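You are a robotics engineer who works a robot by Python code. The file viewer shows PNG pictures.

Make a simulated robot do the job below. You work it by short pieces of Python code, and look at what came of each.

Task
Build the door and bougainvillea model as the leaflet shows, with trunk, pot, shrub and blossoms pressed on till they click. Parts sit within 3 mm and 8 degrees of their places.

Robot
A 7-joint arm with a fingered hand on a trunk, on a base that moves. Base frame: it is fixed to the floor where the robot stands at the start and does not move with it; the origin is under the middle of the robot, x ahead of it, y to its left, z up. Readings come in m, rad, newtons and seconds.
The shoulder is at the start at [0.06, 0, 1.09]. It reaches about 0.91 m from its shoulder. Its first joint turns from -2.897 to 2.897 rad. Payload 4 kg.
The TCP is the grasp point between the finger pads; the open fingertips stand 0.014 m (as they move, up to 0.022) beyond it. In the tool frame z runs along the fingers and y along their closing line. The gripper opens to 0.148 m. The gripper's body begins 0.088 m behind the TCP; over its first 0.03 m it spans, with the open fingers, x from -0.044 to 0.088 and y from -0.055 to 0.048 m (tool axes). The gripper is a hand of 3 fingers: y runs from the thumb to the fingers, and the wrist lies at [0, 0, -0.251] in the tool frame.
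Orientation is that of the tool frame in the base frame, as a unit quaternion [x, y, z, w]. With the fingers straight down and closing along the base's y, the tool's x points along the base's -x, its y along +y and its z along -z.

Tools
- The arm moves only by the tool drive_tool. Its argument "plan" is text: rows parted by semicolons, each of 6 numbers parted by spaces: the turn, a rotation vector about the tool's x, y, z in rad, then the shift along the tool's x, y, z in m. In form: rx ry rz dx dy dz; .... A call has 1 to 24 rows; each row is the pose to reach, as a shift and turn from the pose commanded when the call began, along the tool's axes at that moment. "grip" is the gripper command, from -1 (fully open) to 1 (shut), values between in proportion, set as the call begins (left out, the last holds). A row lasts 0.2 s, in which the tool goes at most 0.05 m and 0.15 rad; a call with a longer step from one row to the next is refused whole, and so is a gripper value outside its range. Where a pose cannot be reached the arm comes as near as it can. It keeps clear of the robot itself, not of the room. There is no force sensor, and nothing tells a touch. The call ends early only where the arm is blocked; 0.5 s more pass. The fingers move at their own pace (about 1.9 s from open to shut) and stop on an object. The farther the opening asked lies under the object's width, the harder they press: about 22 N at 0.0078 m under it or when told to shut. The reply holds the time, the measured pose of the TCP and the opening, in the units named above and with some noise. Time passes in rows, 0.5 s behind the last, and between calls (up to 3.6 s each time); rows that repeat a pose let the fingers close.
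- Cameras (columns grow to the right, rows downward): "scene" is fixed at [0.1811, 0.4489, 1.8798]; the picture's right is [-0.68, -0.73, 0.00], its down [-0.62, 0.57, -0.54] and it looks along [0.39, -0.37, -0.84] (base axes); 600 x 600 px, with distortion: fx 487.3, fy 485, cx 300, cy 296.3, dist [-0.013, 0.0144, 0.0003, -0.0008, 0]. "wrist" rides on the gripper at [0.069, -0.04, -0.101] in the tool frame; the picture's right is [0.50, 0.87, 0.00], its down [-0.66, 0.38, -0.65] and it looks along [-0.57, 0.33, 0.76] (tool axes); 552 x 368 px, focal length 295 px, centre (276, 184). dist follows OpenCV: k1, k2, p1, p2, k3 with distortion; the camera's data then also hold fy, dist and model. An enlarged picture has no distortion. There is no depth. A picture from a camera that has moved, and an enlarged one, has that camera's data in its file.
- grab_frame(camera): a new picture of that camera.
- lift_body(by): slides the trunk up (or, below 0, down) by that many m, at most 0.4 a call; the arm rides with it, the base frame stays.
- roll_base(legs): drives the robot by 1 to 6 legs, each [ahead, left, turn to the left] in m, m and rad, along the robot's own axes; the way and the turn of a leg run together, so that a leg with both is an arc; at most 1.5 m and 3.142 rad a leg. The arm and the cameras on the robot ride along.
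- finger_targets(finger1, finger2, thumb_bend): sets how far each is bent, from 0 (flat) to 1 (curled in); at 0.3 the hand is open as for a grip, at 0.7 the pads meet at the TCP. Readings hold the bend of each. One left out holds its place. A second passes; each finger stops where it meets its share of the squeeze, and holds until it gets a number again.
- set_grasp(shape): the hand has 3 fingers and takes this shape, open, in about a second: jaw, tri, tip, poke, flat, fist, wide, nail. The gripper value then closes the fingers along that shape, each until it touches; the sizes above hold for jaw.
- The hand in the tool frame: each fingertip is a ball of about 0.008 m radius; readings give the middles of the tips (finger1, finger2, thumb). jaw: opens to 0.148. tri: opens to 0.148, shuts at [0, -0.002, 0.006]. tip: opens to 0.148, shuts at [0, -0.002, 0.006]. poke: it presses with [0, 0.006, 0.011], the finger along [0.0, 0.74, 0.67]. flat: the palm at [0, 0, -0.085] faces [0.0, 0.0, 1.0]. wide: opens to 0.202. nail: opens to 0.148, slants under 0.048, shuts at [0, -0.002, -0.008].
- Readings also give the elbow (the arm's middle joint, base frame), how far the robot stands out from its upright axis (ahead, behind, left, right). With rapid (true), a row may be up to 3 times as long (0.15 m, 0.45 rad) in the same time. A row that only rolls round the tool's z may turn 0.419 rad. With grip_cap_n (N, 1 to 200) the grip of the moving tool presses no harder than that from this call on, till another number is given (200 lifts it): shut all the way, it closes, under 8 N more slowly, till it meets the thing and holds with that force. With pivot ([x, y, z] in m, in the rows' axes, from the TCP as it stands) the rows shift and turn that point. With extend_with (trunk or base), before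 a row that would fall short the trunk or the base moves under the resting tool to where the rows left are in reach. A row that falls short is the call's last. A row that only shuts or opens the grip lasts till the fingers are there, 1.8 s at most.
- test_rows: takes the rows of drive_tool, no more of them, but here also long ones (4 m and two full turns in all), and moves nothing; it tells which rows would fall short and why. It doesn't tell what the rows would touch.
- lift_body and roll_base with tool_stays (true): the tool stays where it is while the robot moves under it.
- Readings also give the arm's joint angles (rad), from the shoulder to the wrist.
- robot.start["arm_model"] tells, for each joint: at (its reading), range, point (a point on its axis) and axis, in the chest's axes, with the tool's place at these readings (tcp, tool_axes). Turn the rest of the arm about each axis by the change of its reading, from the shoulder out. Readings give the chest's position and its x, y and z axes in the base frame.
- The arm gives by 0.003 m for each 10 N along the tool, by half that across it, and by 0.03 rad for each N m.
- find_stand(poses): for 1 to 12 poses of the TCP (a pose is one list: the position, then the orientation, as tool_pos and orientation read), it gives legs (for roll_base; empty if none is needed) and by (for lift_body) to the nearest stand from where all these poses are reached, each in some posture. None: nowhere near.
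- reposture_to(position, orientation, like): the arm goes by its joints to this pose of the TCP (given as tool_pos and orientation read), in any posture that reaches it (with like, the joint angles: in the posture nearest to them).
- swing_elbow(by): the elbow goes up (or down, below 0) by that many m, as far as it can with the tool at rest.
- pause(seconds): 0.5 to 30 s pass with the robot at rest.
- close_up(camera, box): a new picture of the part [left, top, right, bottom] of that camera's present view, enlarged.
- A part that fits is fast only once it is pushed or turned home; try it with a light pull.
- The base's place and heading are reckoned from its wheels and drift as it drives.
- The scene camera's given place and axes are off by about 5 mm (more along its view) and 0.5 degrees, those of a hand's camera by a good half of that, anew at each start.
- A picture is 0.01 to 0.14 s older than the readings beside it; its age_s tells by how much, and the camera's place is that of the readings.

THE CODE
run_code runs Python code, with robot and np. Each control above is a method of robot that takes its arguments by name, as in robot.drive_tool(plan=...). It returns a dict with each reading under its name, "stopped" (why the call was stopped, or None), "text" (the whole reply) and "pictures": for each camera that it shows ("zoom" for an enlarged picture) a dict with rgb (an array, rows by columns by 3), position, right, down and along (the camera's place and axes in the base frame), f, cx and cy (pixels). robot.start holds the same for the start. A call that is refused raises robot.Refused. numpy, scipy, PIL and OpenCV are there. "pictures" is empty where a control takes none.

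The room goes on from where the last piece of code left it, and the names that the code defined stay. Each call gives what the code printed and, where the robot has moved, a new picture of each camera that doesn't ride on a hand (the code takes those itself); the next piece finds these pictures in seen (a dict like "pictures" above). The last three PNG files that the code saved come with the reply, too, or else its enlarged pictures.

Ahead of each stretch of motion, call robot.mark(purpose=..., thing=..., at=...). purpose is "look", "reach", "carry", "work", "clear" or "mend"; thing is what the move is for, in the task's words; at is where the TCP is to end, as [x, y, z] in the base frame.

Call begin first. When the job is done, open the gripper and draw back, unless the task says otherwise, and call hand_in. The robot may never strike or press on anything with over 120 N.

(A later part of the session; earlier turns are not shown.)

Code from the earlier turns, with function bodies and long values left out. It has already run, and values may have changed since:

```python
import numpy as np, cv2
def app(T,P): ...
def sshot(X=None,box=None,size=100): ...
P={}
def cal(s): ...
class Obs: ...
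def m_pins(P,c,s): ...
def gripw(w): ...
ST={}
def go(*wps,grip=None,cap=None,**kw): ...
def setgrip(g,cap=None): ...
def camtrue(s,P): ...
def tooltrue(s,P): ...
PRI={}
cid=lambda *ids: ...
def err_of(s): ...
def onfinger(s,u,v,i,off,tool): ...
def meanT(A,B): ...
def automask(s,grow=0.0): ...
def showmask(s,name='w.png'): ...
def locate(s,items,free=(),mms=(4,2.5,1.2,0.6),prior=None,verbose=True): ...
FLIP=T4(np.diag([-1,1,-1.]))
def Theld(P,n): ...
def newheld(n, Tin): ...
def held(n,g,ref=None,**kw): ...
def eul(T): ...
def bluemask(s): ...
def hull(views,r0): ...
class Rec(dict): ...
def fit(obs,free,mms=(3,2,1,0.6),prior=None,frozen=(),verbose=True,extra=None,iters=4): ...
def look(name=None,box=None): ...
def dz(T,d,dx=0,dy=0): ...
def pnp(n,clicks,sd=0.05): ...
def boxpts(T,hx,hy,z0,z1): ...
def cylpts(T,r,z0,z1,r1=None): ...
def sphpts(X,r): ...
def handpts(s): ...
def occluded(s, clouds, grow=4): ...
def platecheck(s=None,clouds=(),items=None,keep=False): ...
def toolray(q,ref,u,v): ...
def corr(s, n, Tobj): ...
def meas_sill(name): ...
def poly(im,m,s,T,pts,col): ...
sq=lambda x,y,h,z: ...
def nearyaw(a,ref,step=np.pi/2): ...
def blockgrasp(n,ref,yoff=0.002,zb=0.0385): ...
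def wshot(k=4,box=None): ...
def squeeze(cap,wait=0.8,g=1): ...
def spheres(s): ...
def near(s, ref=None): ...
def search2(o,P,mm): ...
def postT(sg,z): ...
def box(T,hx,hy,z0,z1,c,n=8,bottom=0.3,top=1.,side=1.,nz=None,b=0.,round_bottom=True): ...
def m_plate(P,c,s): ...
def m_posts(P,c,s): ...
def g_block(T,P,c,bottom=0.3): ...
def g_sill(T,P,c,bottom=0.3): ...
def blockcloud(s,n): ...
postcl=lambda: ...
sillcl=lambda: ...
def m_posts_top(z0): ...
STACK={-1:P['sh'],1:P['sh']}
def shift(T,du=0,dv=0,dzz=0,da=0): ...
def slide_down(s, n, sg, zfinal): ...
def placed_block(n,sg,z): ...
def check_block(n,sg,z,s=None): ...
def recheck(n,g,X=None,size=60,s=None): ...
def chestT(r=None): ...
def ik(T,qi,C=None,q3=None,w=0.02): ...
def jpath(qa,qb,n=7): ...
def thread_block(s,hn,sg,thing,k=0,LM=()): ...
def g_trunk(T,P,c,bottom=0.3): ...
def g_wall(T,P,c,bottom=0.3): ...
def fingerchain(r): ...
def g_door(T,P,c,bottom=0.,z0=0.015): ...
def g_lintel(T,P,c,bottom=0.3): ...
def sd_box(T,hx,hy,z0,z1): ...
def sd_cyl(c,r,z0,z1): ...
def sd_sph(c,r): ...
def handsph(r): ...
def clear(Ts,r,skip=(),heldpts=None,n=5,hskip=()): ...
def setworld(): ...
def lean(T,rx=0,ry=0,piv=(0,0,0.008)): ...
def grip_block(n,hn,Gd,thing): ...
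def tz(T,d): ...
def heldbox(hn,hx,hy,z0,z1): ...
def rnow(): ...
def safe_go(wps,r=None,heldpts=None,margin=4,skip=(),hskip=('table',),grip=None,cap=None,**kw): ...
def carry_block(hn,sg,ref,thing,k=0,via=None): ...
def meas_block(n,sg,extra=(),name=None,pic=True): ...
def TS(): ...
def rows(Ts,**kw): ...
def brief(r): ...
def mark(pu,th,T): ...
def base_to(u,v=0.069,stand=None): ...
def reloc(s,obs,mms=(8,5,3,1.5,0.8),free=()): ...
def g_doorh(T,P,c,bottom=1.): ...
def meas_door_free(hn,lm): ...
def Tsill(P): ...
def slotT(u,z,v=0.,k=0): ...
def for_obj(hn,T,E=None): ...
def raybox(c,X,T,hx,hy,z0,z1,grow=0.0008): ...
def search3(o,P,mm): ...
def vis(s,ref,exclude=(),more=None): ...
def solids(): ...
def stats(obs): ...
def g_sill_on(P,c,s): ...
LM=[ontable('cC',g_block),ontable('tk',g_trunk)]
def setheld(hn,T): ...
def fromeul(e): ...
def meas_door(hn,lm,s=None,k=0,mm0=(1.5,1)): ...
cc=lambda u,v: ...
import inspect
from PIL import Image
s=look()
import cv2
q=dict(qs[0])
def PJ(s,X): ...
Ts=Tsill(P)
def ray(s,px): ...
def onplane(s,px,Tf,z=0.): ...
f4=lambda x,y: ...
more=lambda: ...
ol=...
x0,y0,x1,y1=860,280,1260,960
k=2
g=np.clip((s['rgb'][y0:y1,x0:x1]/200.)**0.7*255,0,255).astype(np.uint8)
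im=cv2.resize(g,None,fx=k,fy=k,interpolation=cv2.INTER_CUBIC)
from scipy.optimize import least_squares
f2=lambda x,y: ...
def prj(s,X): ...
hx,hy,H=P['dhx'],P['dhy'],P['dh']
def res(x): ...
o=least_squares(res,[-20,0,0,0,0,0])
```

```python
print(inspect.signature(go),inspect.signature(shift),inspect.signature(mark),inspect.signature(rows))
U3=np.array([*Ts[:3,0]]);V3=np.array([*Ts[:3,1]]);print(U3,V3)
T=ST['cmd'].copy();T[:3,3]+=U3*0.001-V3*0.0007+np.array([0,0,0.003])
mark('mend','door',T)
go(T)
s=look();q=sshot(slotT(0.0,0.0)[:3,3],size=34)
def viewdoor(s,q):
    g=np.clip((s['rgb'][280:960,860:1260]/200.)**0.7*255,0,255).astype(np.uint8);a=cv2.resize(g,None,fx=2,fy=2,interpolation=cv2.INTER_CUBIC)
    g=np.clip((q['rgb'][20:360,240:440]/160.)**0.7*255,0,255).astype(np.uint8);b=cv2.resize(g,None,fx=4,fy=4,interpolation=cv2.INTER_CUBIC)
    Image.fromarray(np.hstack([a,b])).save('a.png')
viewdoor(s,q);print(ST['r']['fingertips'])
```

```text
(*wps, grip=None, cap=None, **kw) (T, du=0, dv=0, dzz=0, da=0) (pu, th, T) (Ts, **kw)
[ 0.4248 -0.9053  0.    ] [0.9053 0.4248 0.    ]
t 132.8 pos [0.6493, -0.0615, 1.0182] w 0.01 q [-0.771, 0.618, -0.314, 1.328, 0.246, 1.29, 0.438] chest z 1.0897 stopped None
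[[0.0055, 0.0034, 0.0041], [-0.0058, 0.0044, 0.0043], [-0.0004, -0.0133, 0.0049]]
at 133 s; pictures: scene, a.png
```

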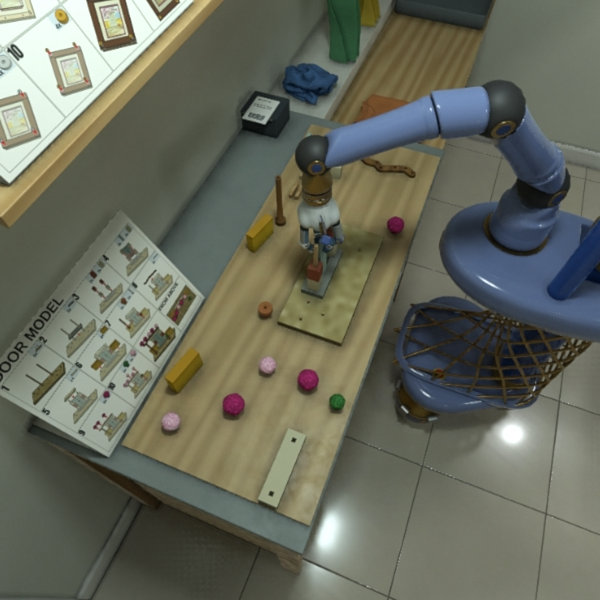

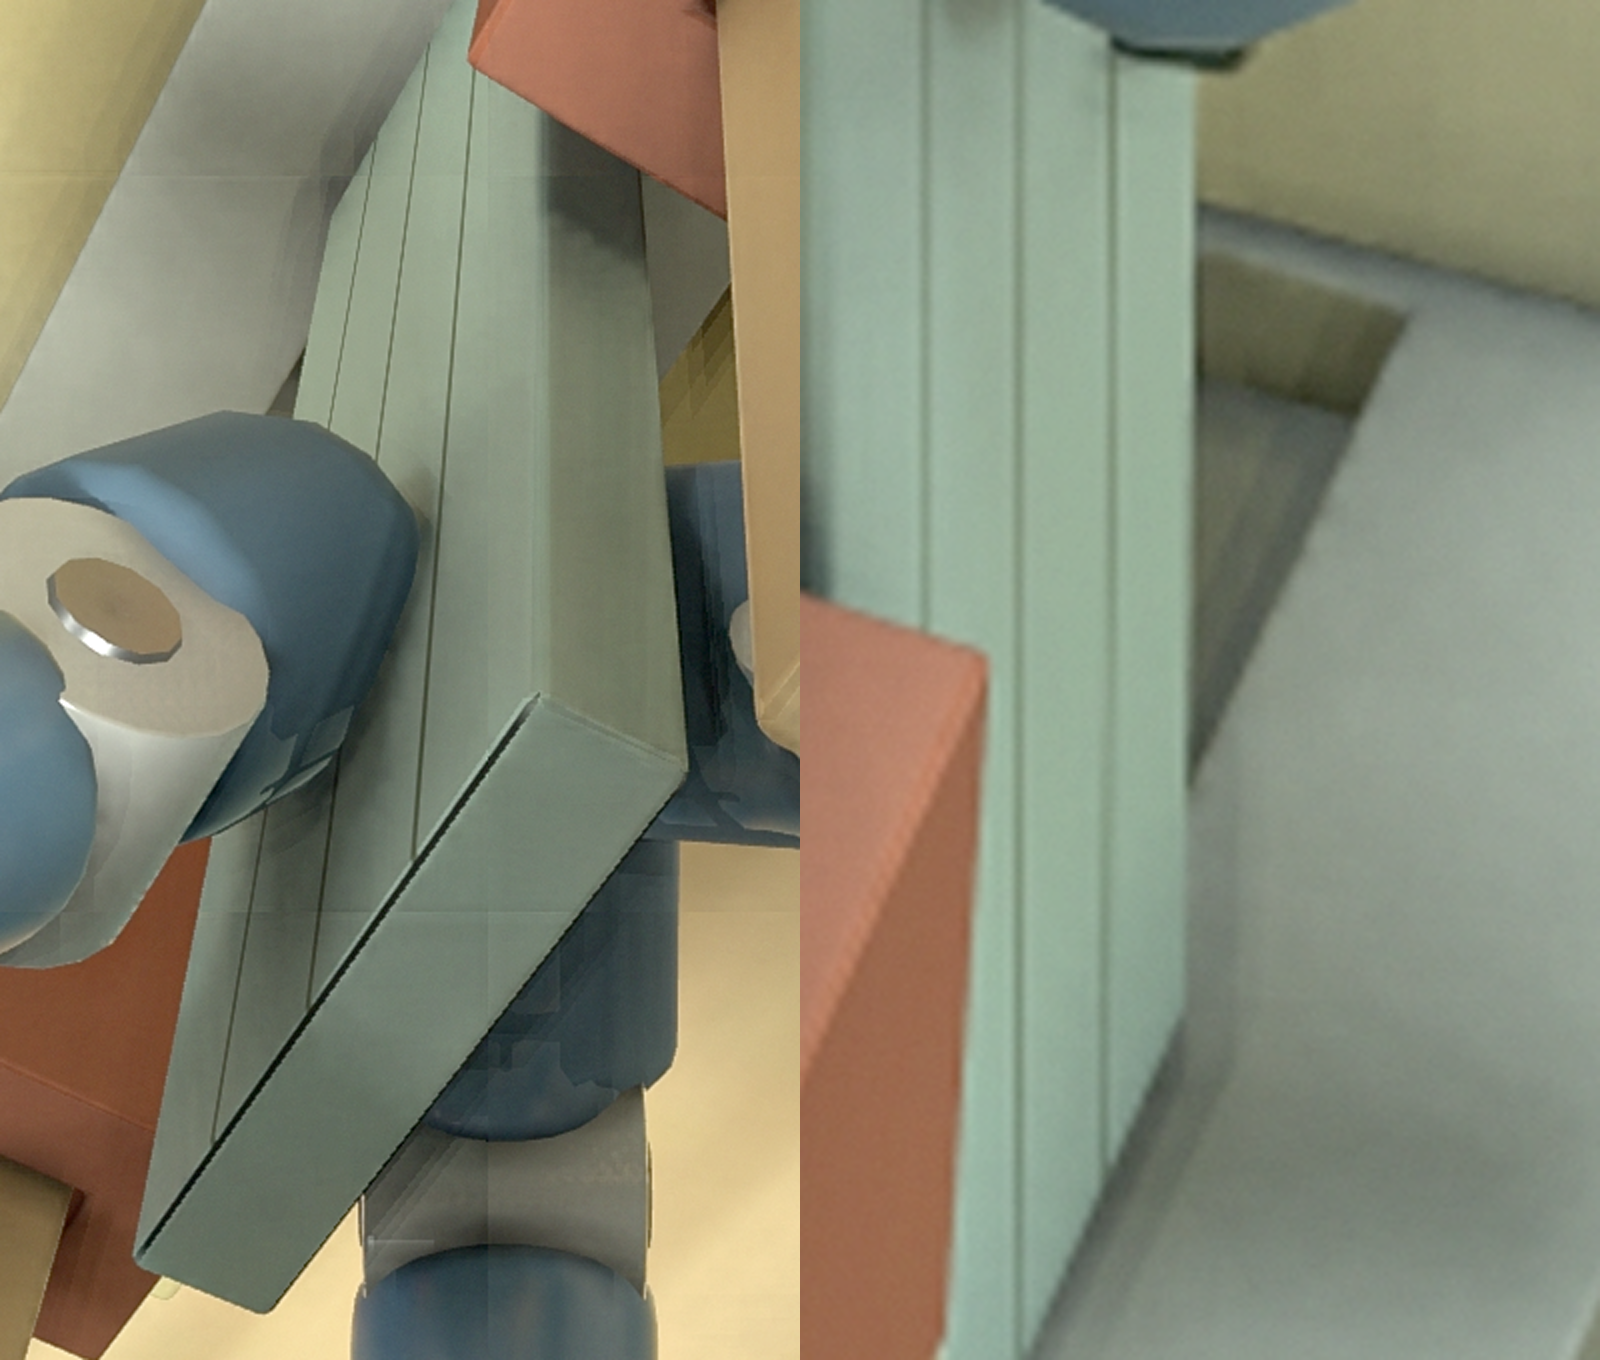

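```python
def camfit(s,hn=None,lm=None):
    more=(lambda:{'held':(tooltrue(s,P)@Theld(P,hn),P['dhx'],P['dhy'],0,P['dh'])}) if hn else None
    ol=[Obs(vis(s,s,('postL','postR'),more),m_posts_top((STACK[-1],STACK[1]))),Obs(vis(s,s,('plate',),more),m_plate),Obs(vis(s,s,(),more),m_pins)]+[Obs(vis(s,s,(),more),f) for f in (LM if lm is None else lm)]
    fit(ol,cid(s['id']),mms=(4,2.5,1.5,0.8),prior=PRI,verbose=False);print(stats(ol),eul(err_of(s)));return ol
sp,qp=s,q
s=look();q=sshot(slotT(0.0,0.0)[:3,3],size=34);camfit(s,'hd1');viewdoor(s,q)
def doorfit(s,q,top,bot,qbot,lines=(),qlines=(),x0=(-20,0,0,0,0,0)):
    def res(x):
        T=Ts@fromeul(x);r=[]
        def pt(s,X,p,w=1):
            a,z=prj(s,app(T,np.array(X)));r.extend((a-np.array(p))*z/s['f']*1000*w)
        def ln(s,A,B,p,w=1):
            a,z=prj(s,app(T,np.array(A)));b,z2=prj(s,app(T,np.array(B)));d=(b-a)/np.linalg.norm(b-a);e=np.array(p)-a;r.append((d[0]*e[1]-d[1]*e[0])*(z+z2)/2/s['f']*1000*w)
        for X,p in zip([[-hx,-hy,H],[-hx,hy,H],[hx,-hy,H],[hx,hy,H]],top): pt(s,X,f2(*p))
        pt(s,[hx,-hy,0],f2(*bot[0]))
        for p in bot[1:]: ln(s,[hx,-hy,0],[-hx,-hy,0],f2(*p))
        for p in lines: ln(s,[-hx,hy,0],[-hx,hy,H],f2(*p))
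        pt(q,[hx,-hy,0],f4(qbot[0][0]-800,qbot[0][1]))
        for p in qbot[1:]: ln(q,[hx,-hy,0],[-hx,-hy,0],f4(p[0]-800,p[1]))
        for p in qlines: ln(q,[hx,-hy,0],[hx,-hy,H],f4(p[0]-800,p[1]))
        return np.array(r)
    o=least_squares(res,list(x0));print(np.round(o.x,2),np.round(o.fun,2));return Ts@fromeul(o.x)
Td=doorfit(s,q,[(539,691),(690,770),(133,1258),(266,1316)],[(333,213),(455,0)],[(1184,1012),(1030,1352)],[(641,200)],[(1198,100)])
print(eul(np.linalg.inv(tooltrue(s,P))@Td@FLIP))
```

```text
[(0.05, 113), (0.06, 20), (0.22, 3), (0.11, 52), (0.09, 36)] [-1.51 -0.65  1.46 -0.16  0.09 -0.48]
[-16.49  -4.98   2.1   -2.12  -0.59   0.38] [-0.06  0.01 -0.07 -0.12  0.02  0.24 -0.08 -0.05  0.28  0.3  -0.13  0.34  0.21  0.18  0.38 -0.06]
[ -2.28   0.03 113.87  -2.6   -1.56   0.14]
at 133 s; pictures: a.png
```

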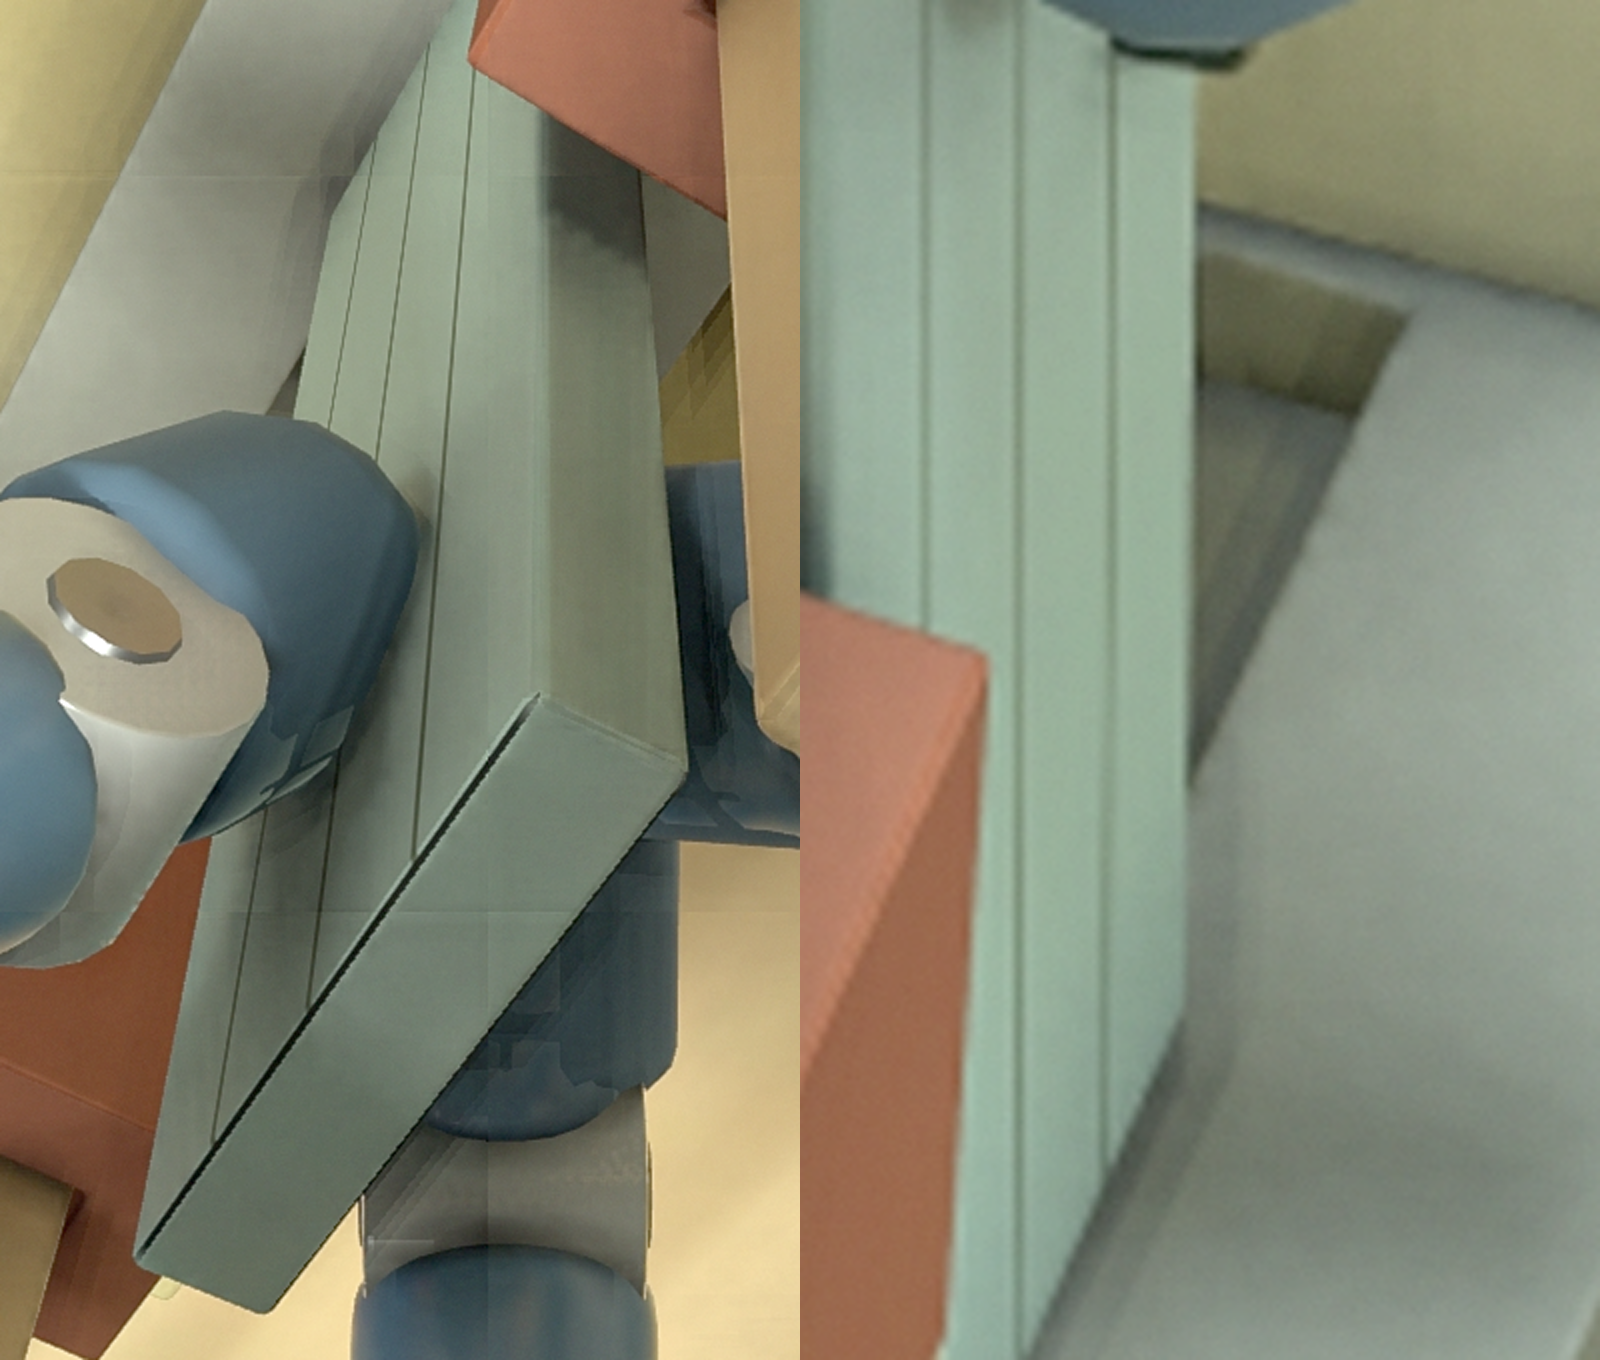

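```python
setheld('hd1',np.linalg.inv(tooltrue(s,P))@Td)
Tg=Ts@fromeul([-18.3,-0.2,2.0,0,1.2,0])
T=corr(s,'hd1',Tg);print(eul(np.linalg.inv(ST['cmd'])@T))
mark('carry','door',T);go(T)
r=robot.pause(seconds=0.5);ST['r']=r
s=look();q=sshot(slotT(0.0,0.0)[:3,3],size=34);camfit(s,'hd1');viewdoor(s,q)
print(eul(np.linalg.inv(Ts)@tooltrue(s,P)@Theld(P,'hd1')))
```

```text
[-1.84  0.52 -0.27 -2.12  1.81  0.21]
t 133.4 pos [0.6522, -0.0618, 1.0192] w 0.0096 q [-0.773, 0.585, -0.316, 1.382, 0.251, 1.229, 0.433] chest z 1.0897 stopped None
[(0.05, 110), (0.06, 18), (0.13, 41), (0.08, 36)] [-1.1  -0.3   1.4   0.16 -0.12 -0.34]
[-18.27  -0.48   2.08  -0.32   0.98  -0.12]
at 134 s; pictures: scene, a.png
```

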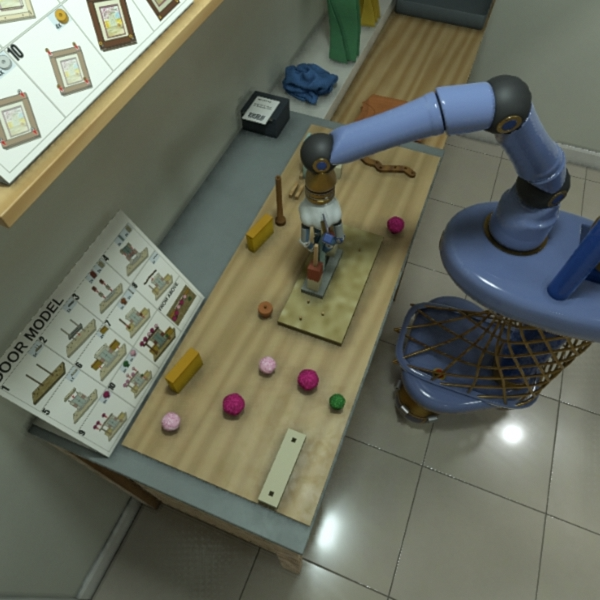

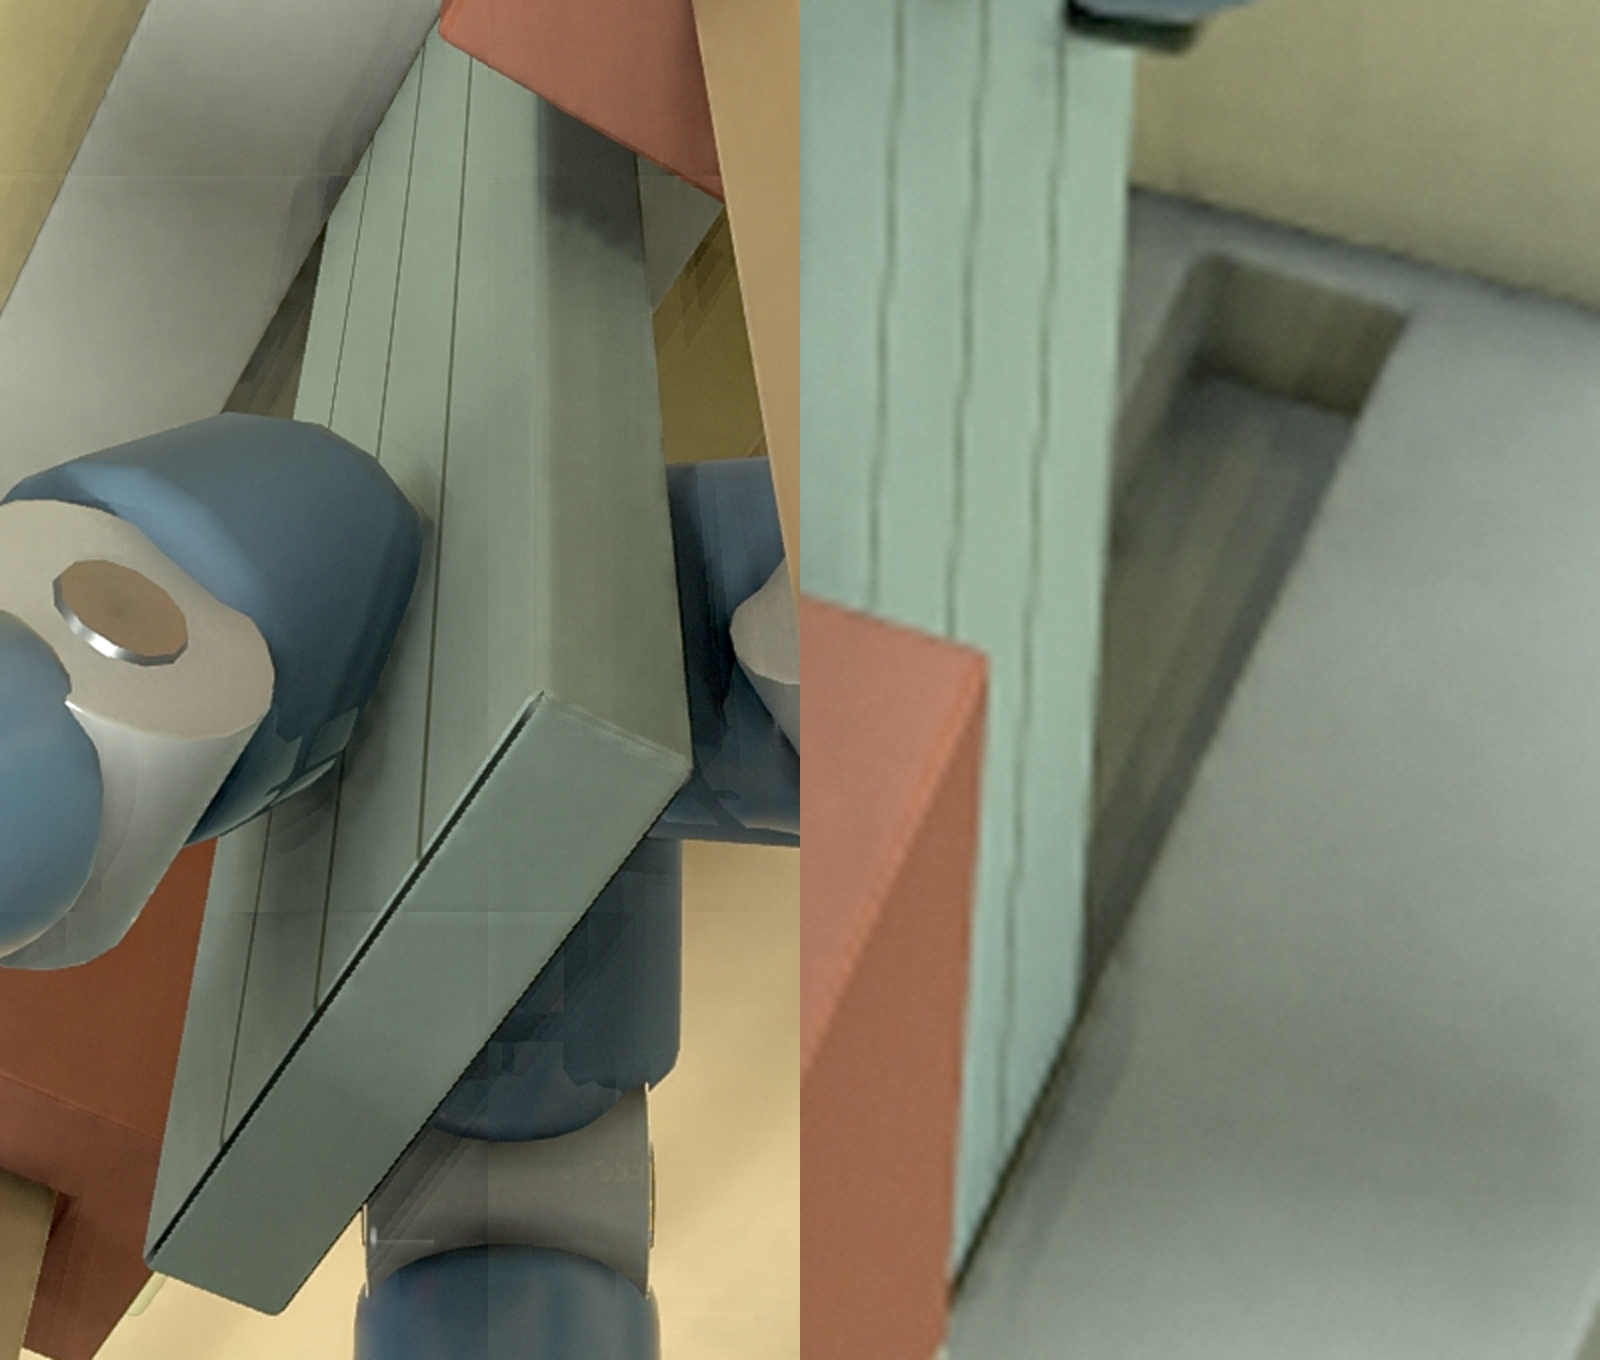

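```python
T=ST['cmd'].copy();T[:3,3]+=V3*0.0006+np.array([0,0,-0.001])
go(T)
s=look();q=sshot(slotT(0.0,0.0)[:3,3],size=34);camfit(s,'hd1');viewdoor(s,q)
print(eul(np.linalg.inv(Ts)@tooltrue(s,P)@Theld(P,'hd1')))
```

```text
t 134.5 pos [0.6522, -0.0615, 1.0187] w 0.0096 q [-0.775, 0.586, -0.316, 1.381, 0.253, 1.229, 0.433] chest z 1.0897 stopped None
[(0.05, 114), (0.06, 18), (0.14, 41), (0.08, 36)] [-1.   -0.93  0.76  0.16 -0.13 -0.33]
[-18.34  -0.49   1.75  -0.33   0.97  -0.12]
at 134 s; pictures: scene, a.png
```

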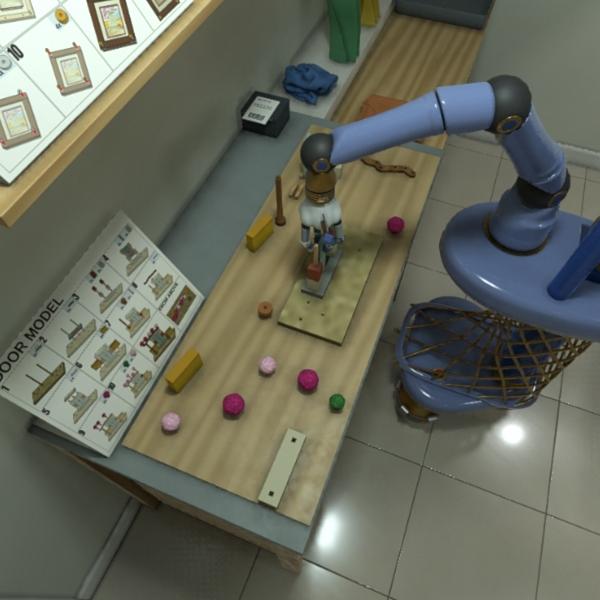

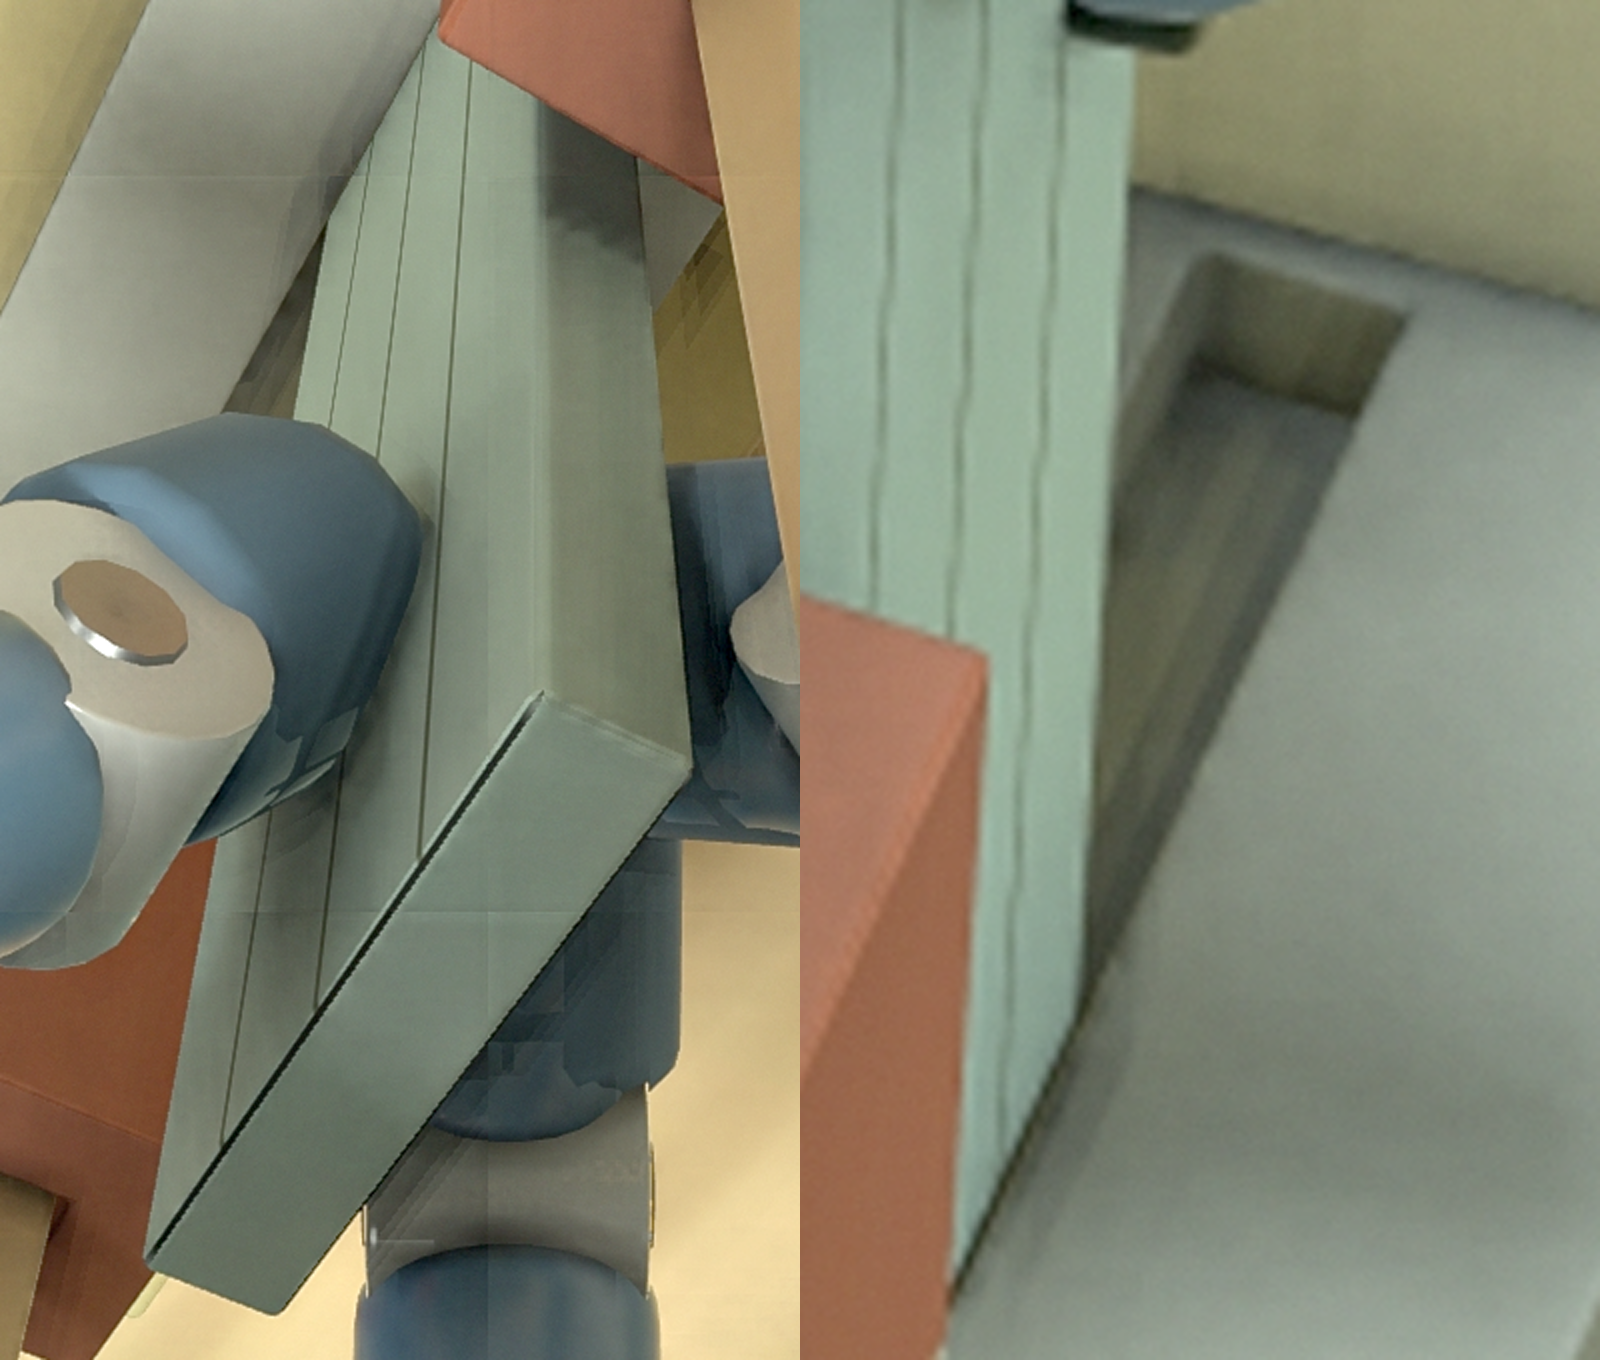

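```python
T=ST['cmd'].copy();T[:3,3]+=V3*0.0004+np.array([0,0,-0.001])
go(T)
s=look();q=sshot(slotT(0.0,0.0)[:3,3],size=34);camfit(s,'hd1');viewdoor(s,q)
print(eul(np.linalg.inv(Ts)@tooltrue(s,P)@Theld(P,'hd1')))
```

```text
t 135.0 pos [0.6514, -0.0621, 1.0163] w 0.0096 q [-0.771, 0.588, -0.316, 1.382, 0.253, 1.225, 0.431] chest z 1.0897 stopped None
[(0.04, 109), (0.06, 18), (0.12, 45), (0.08, 36)] [-1.55 -0.66  1.26  0.16 -0.12 -0.34]
[-17.82   0.15   0.22  -0.33   0.98  -0.12]
at 135 s; pictures: scene, a.png
```

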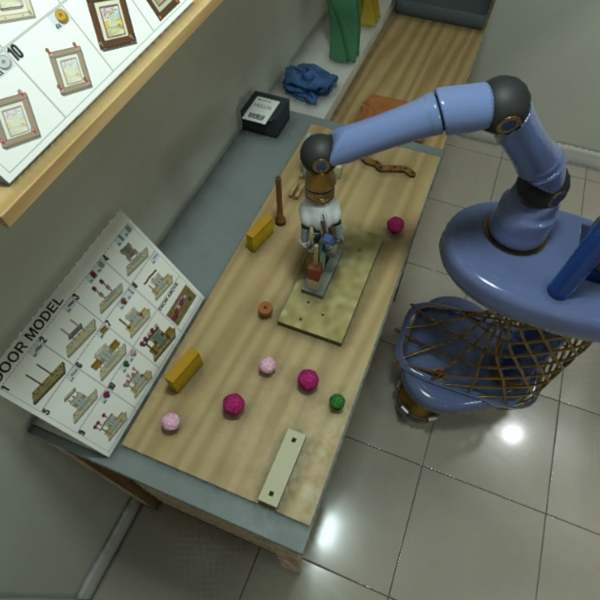

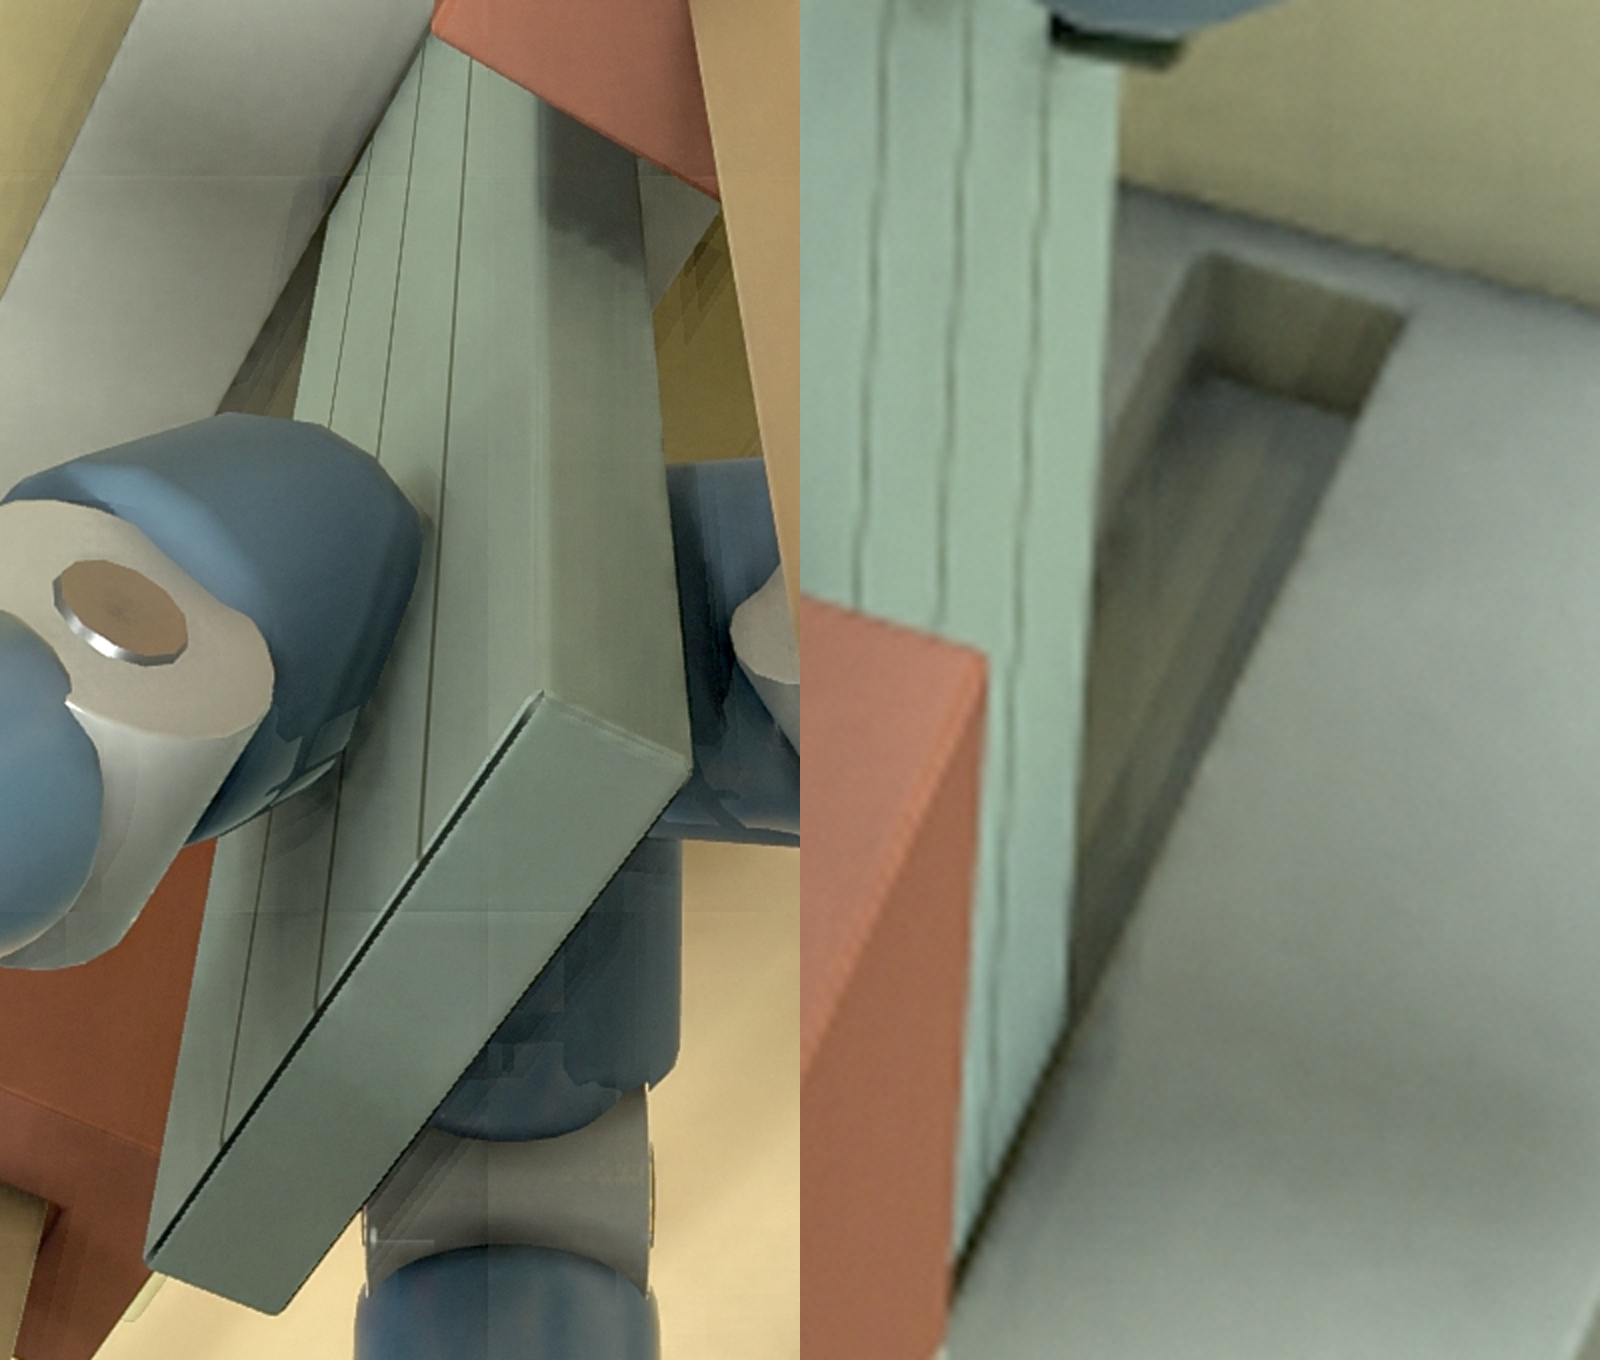

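```python
T=ST['cmd'].copy();T[:3,3]+=np.array([0,0,-0.0035])
go(T)
s=look();q=sshot(slotT(0.0,0.0)[:3,3],size=34);camfit(s,'hd1');viewdoor(s,q)
print(eul(np.linalg.inv(Ts)@tooltrue(s,P)@Theld(P,'hd1')))
```

```text
t 135.7 pos [0.652, -0.0619, 1.0131] w 0.0096 q [-0.796, 0.595, -0.351, 1.388, 0.276, 1.222, 0.415] chest z 1.0894 stopped None
[(0.05, 104), (0.05, 18), (0.12, 47), (0.08, 36)] [-1.34 -0.52  1.07  0.18 -0.12 -0.32]
[-18.03   0.27  -3.09  -0.35   0.98  -0.13]
at 136 s; pictures: scene, a.png
```

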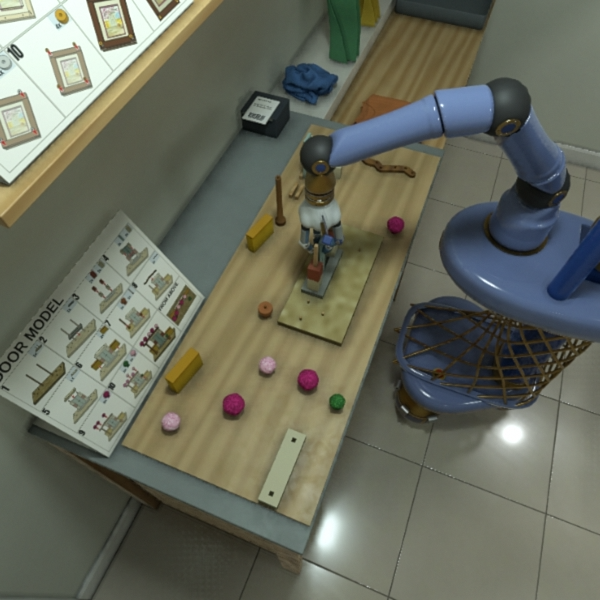

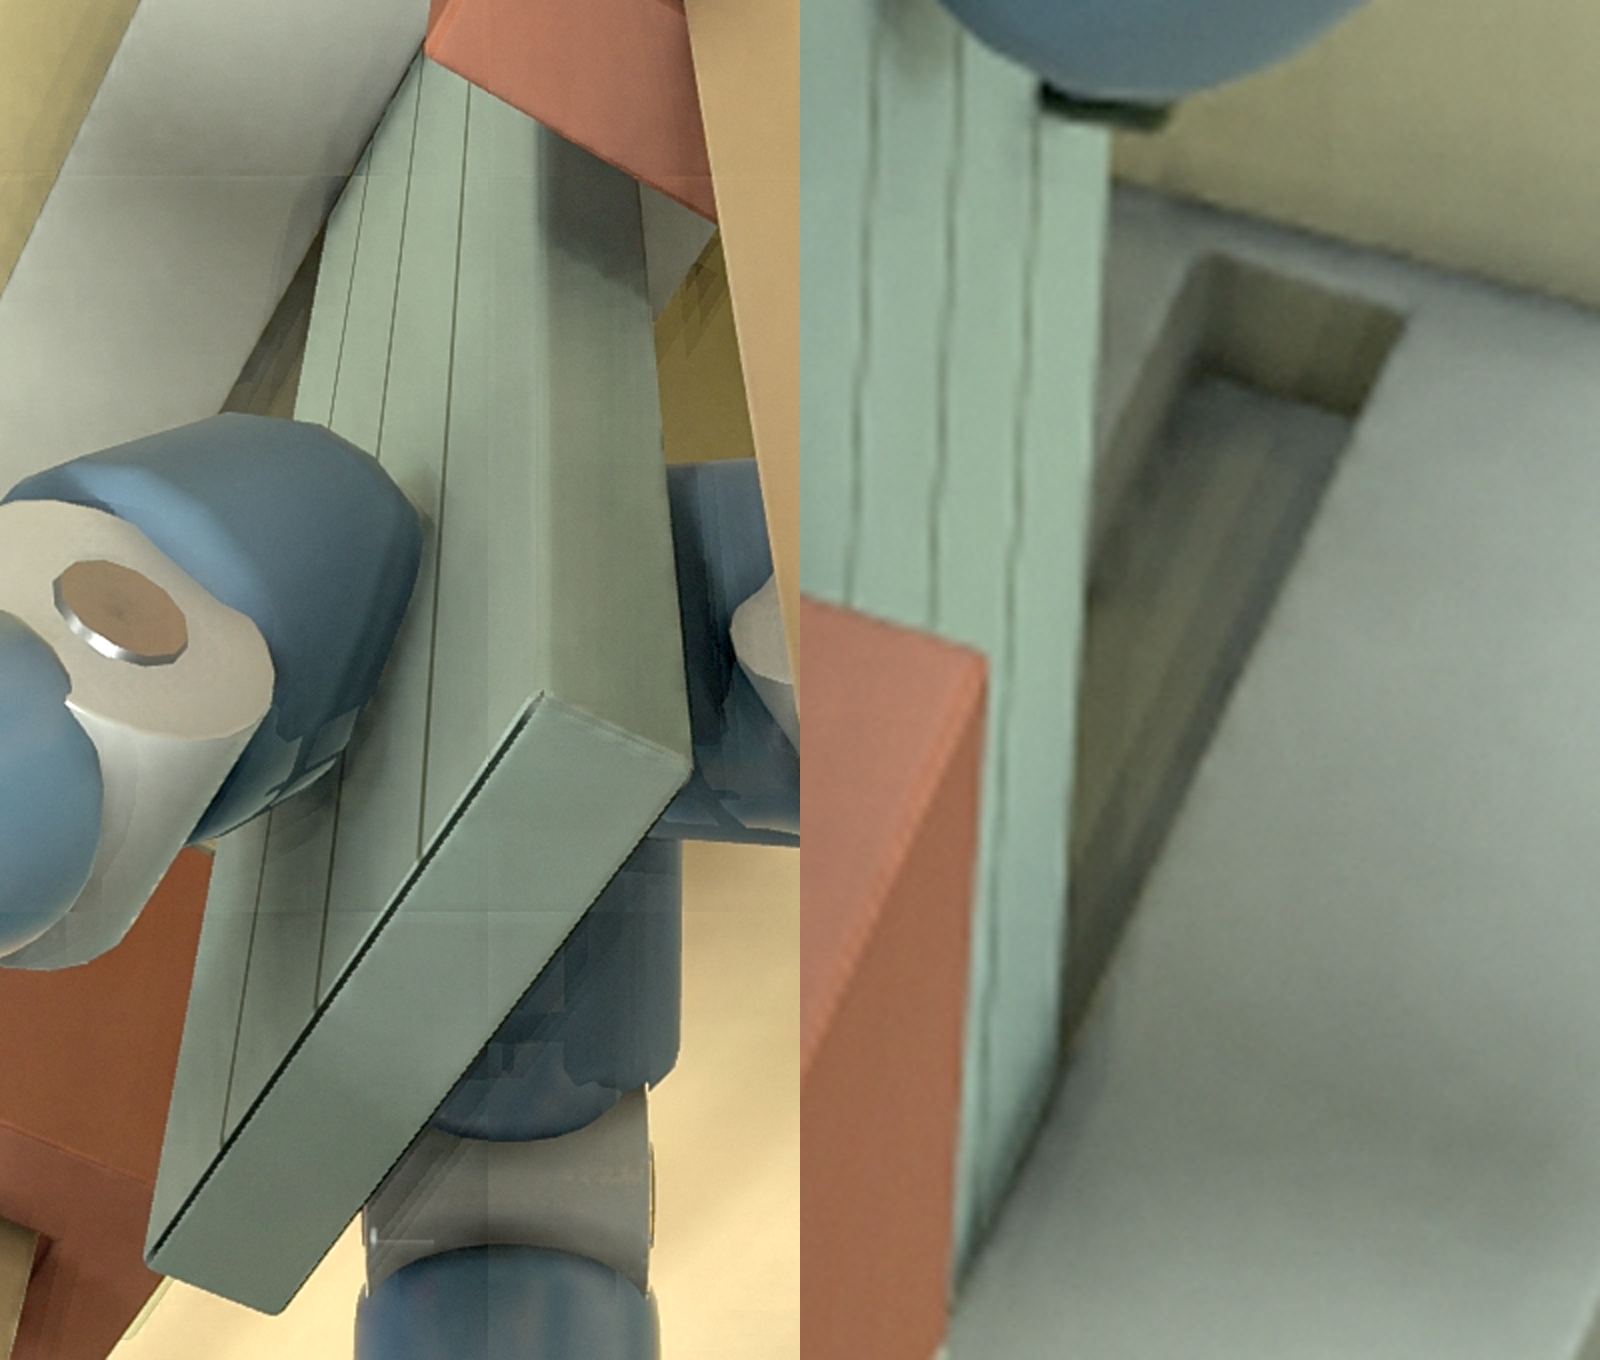

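```python
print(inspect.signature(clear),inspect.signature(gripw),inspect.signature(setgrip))
Tg=Ts@fromeul([-21.2,0.1,-7.3,0,0,0])
T=corr(s,'hd1',Tg);print(eul(np.linalg.inv(ST['cmd'])@T))
Tt=Tg@np.linalg.inv(Theld(P,'hd1'))
for r_ in (rnow(),0.018,0.025):
    print(r_,clear([tooltrue(s,P),Tt,dz(Tt,0.06)],r_,n=4))
print(app(np.linalg.inv(Tt),postT(-1,0.175)[:3,3]),app(np.linalg.inv(tooltrue(s,P)),postT(-1,0.175)[:3,3]))
Image.fromarray(s['rgb']).resize((1104,736)).save('c.png')
```

```text
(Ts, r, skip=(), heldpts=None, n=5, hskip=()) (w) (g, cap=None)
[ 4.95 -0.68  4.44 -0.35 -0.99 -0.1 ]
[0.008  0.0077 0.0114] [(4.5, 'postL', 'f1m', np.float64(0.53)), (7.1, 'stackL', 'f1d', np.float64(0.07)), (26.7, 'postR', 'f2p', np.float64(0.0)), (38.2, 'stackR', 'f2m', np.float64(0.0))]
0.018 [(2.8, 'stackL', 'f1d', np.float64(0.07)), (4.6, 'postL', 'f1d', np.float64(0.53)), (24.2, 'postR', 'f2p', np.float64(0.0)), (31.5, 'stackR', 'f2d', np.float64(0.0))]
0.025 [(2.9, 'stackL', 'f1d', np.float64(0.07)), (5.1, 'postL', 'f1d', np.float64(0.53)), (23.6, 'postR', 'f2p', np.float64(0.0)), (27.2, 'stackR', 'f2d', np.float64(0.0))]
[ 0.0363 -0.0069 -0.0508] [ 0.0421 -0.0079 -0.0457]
at 136 s; pictures: c.png
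```

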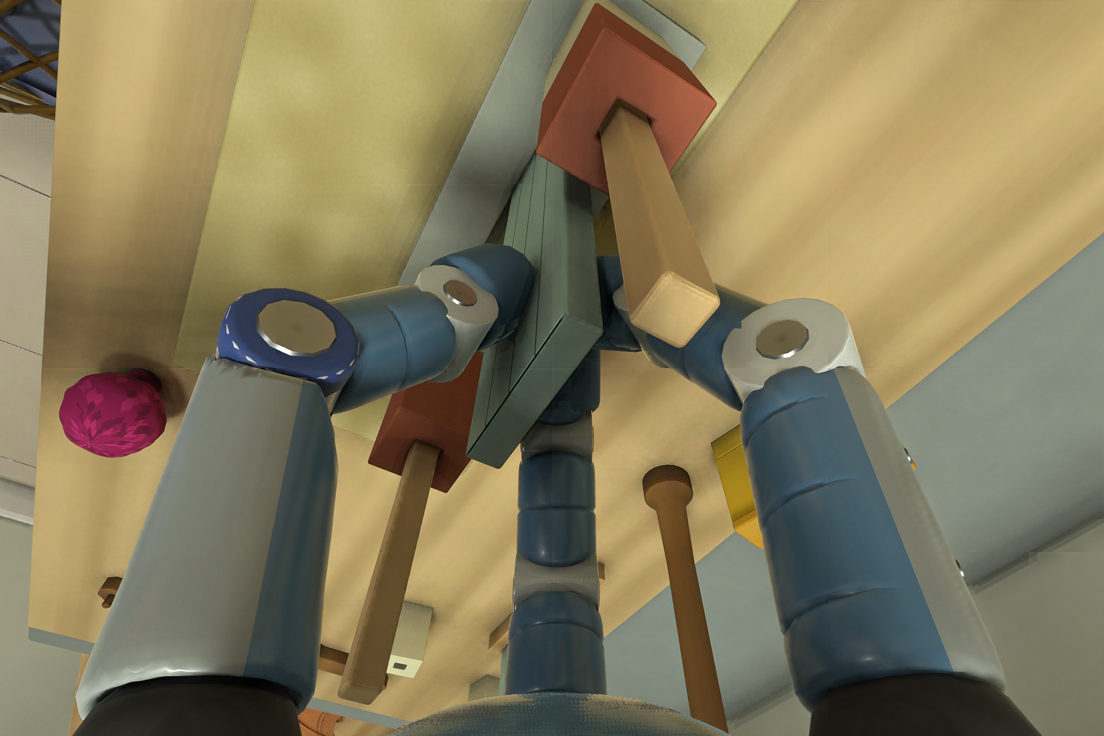

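```python
mark('carry','door',T);go(T)
s=look();q=sshot(slotT(0.0,0.0)[:3,3],size=34);camfit(s,'hd1');viewdoor(s,q)
print(eul(np.linalg.inv(Ts)@tooltrue(s,P)@Theld(P,'hd1')))
```

```text
t 136.2 pos [0.6494, -0.0577, 1.0088] w 0.0096 q [-0.813, 0.607, -0.354, 1.384, 0.264, 1.216, 0.436] chest z 1.0894 stopped None
[(0.05, 100), (0.06, 17), (0.14, 41), (0.09, 34)] [-1.61 -1.36  1.6   0.14 -0.1  -0.18]
[-20.98  -0.68  -7.8    0.04   0.01  -0.15]
at 136 s; pictures: scene, a.png
```

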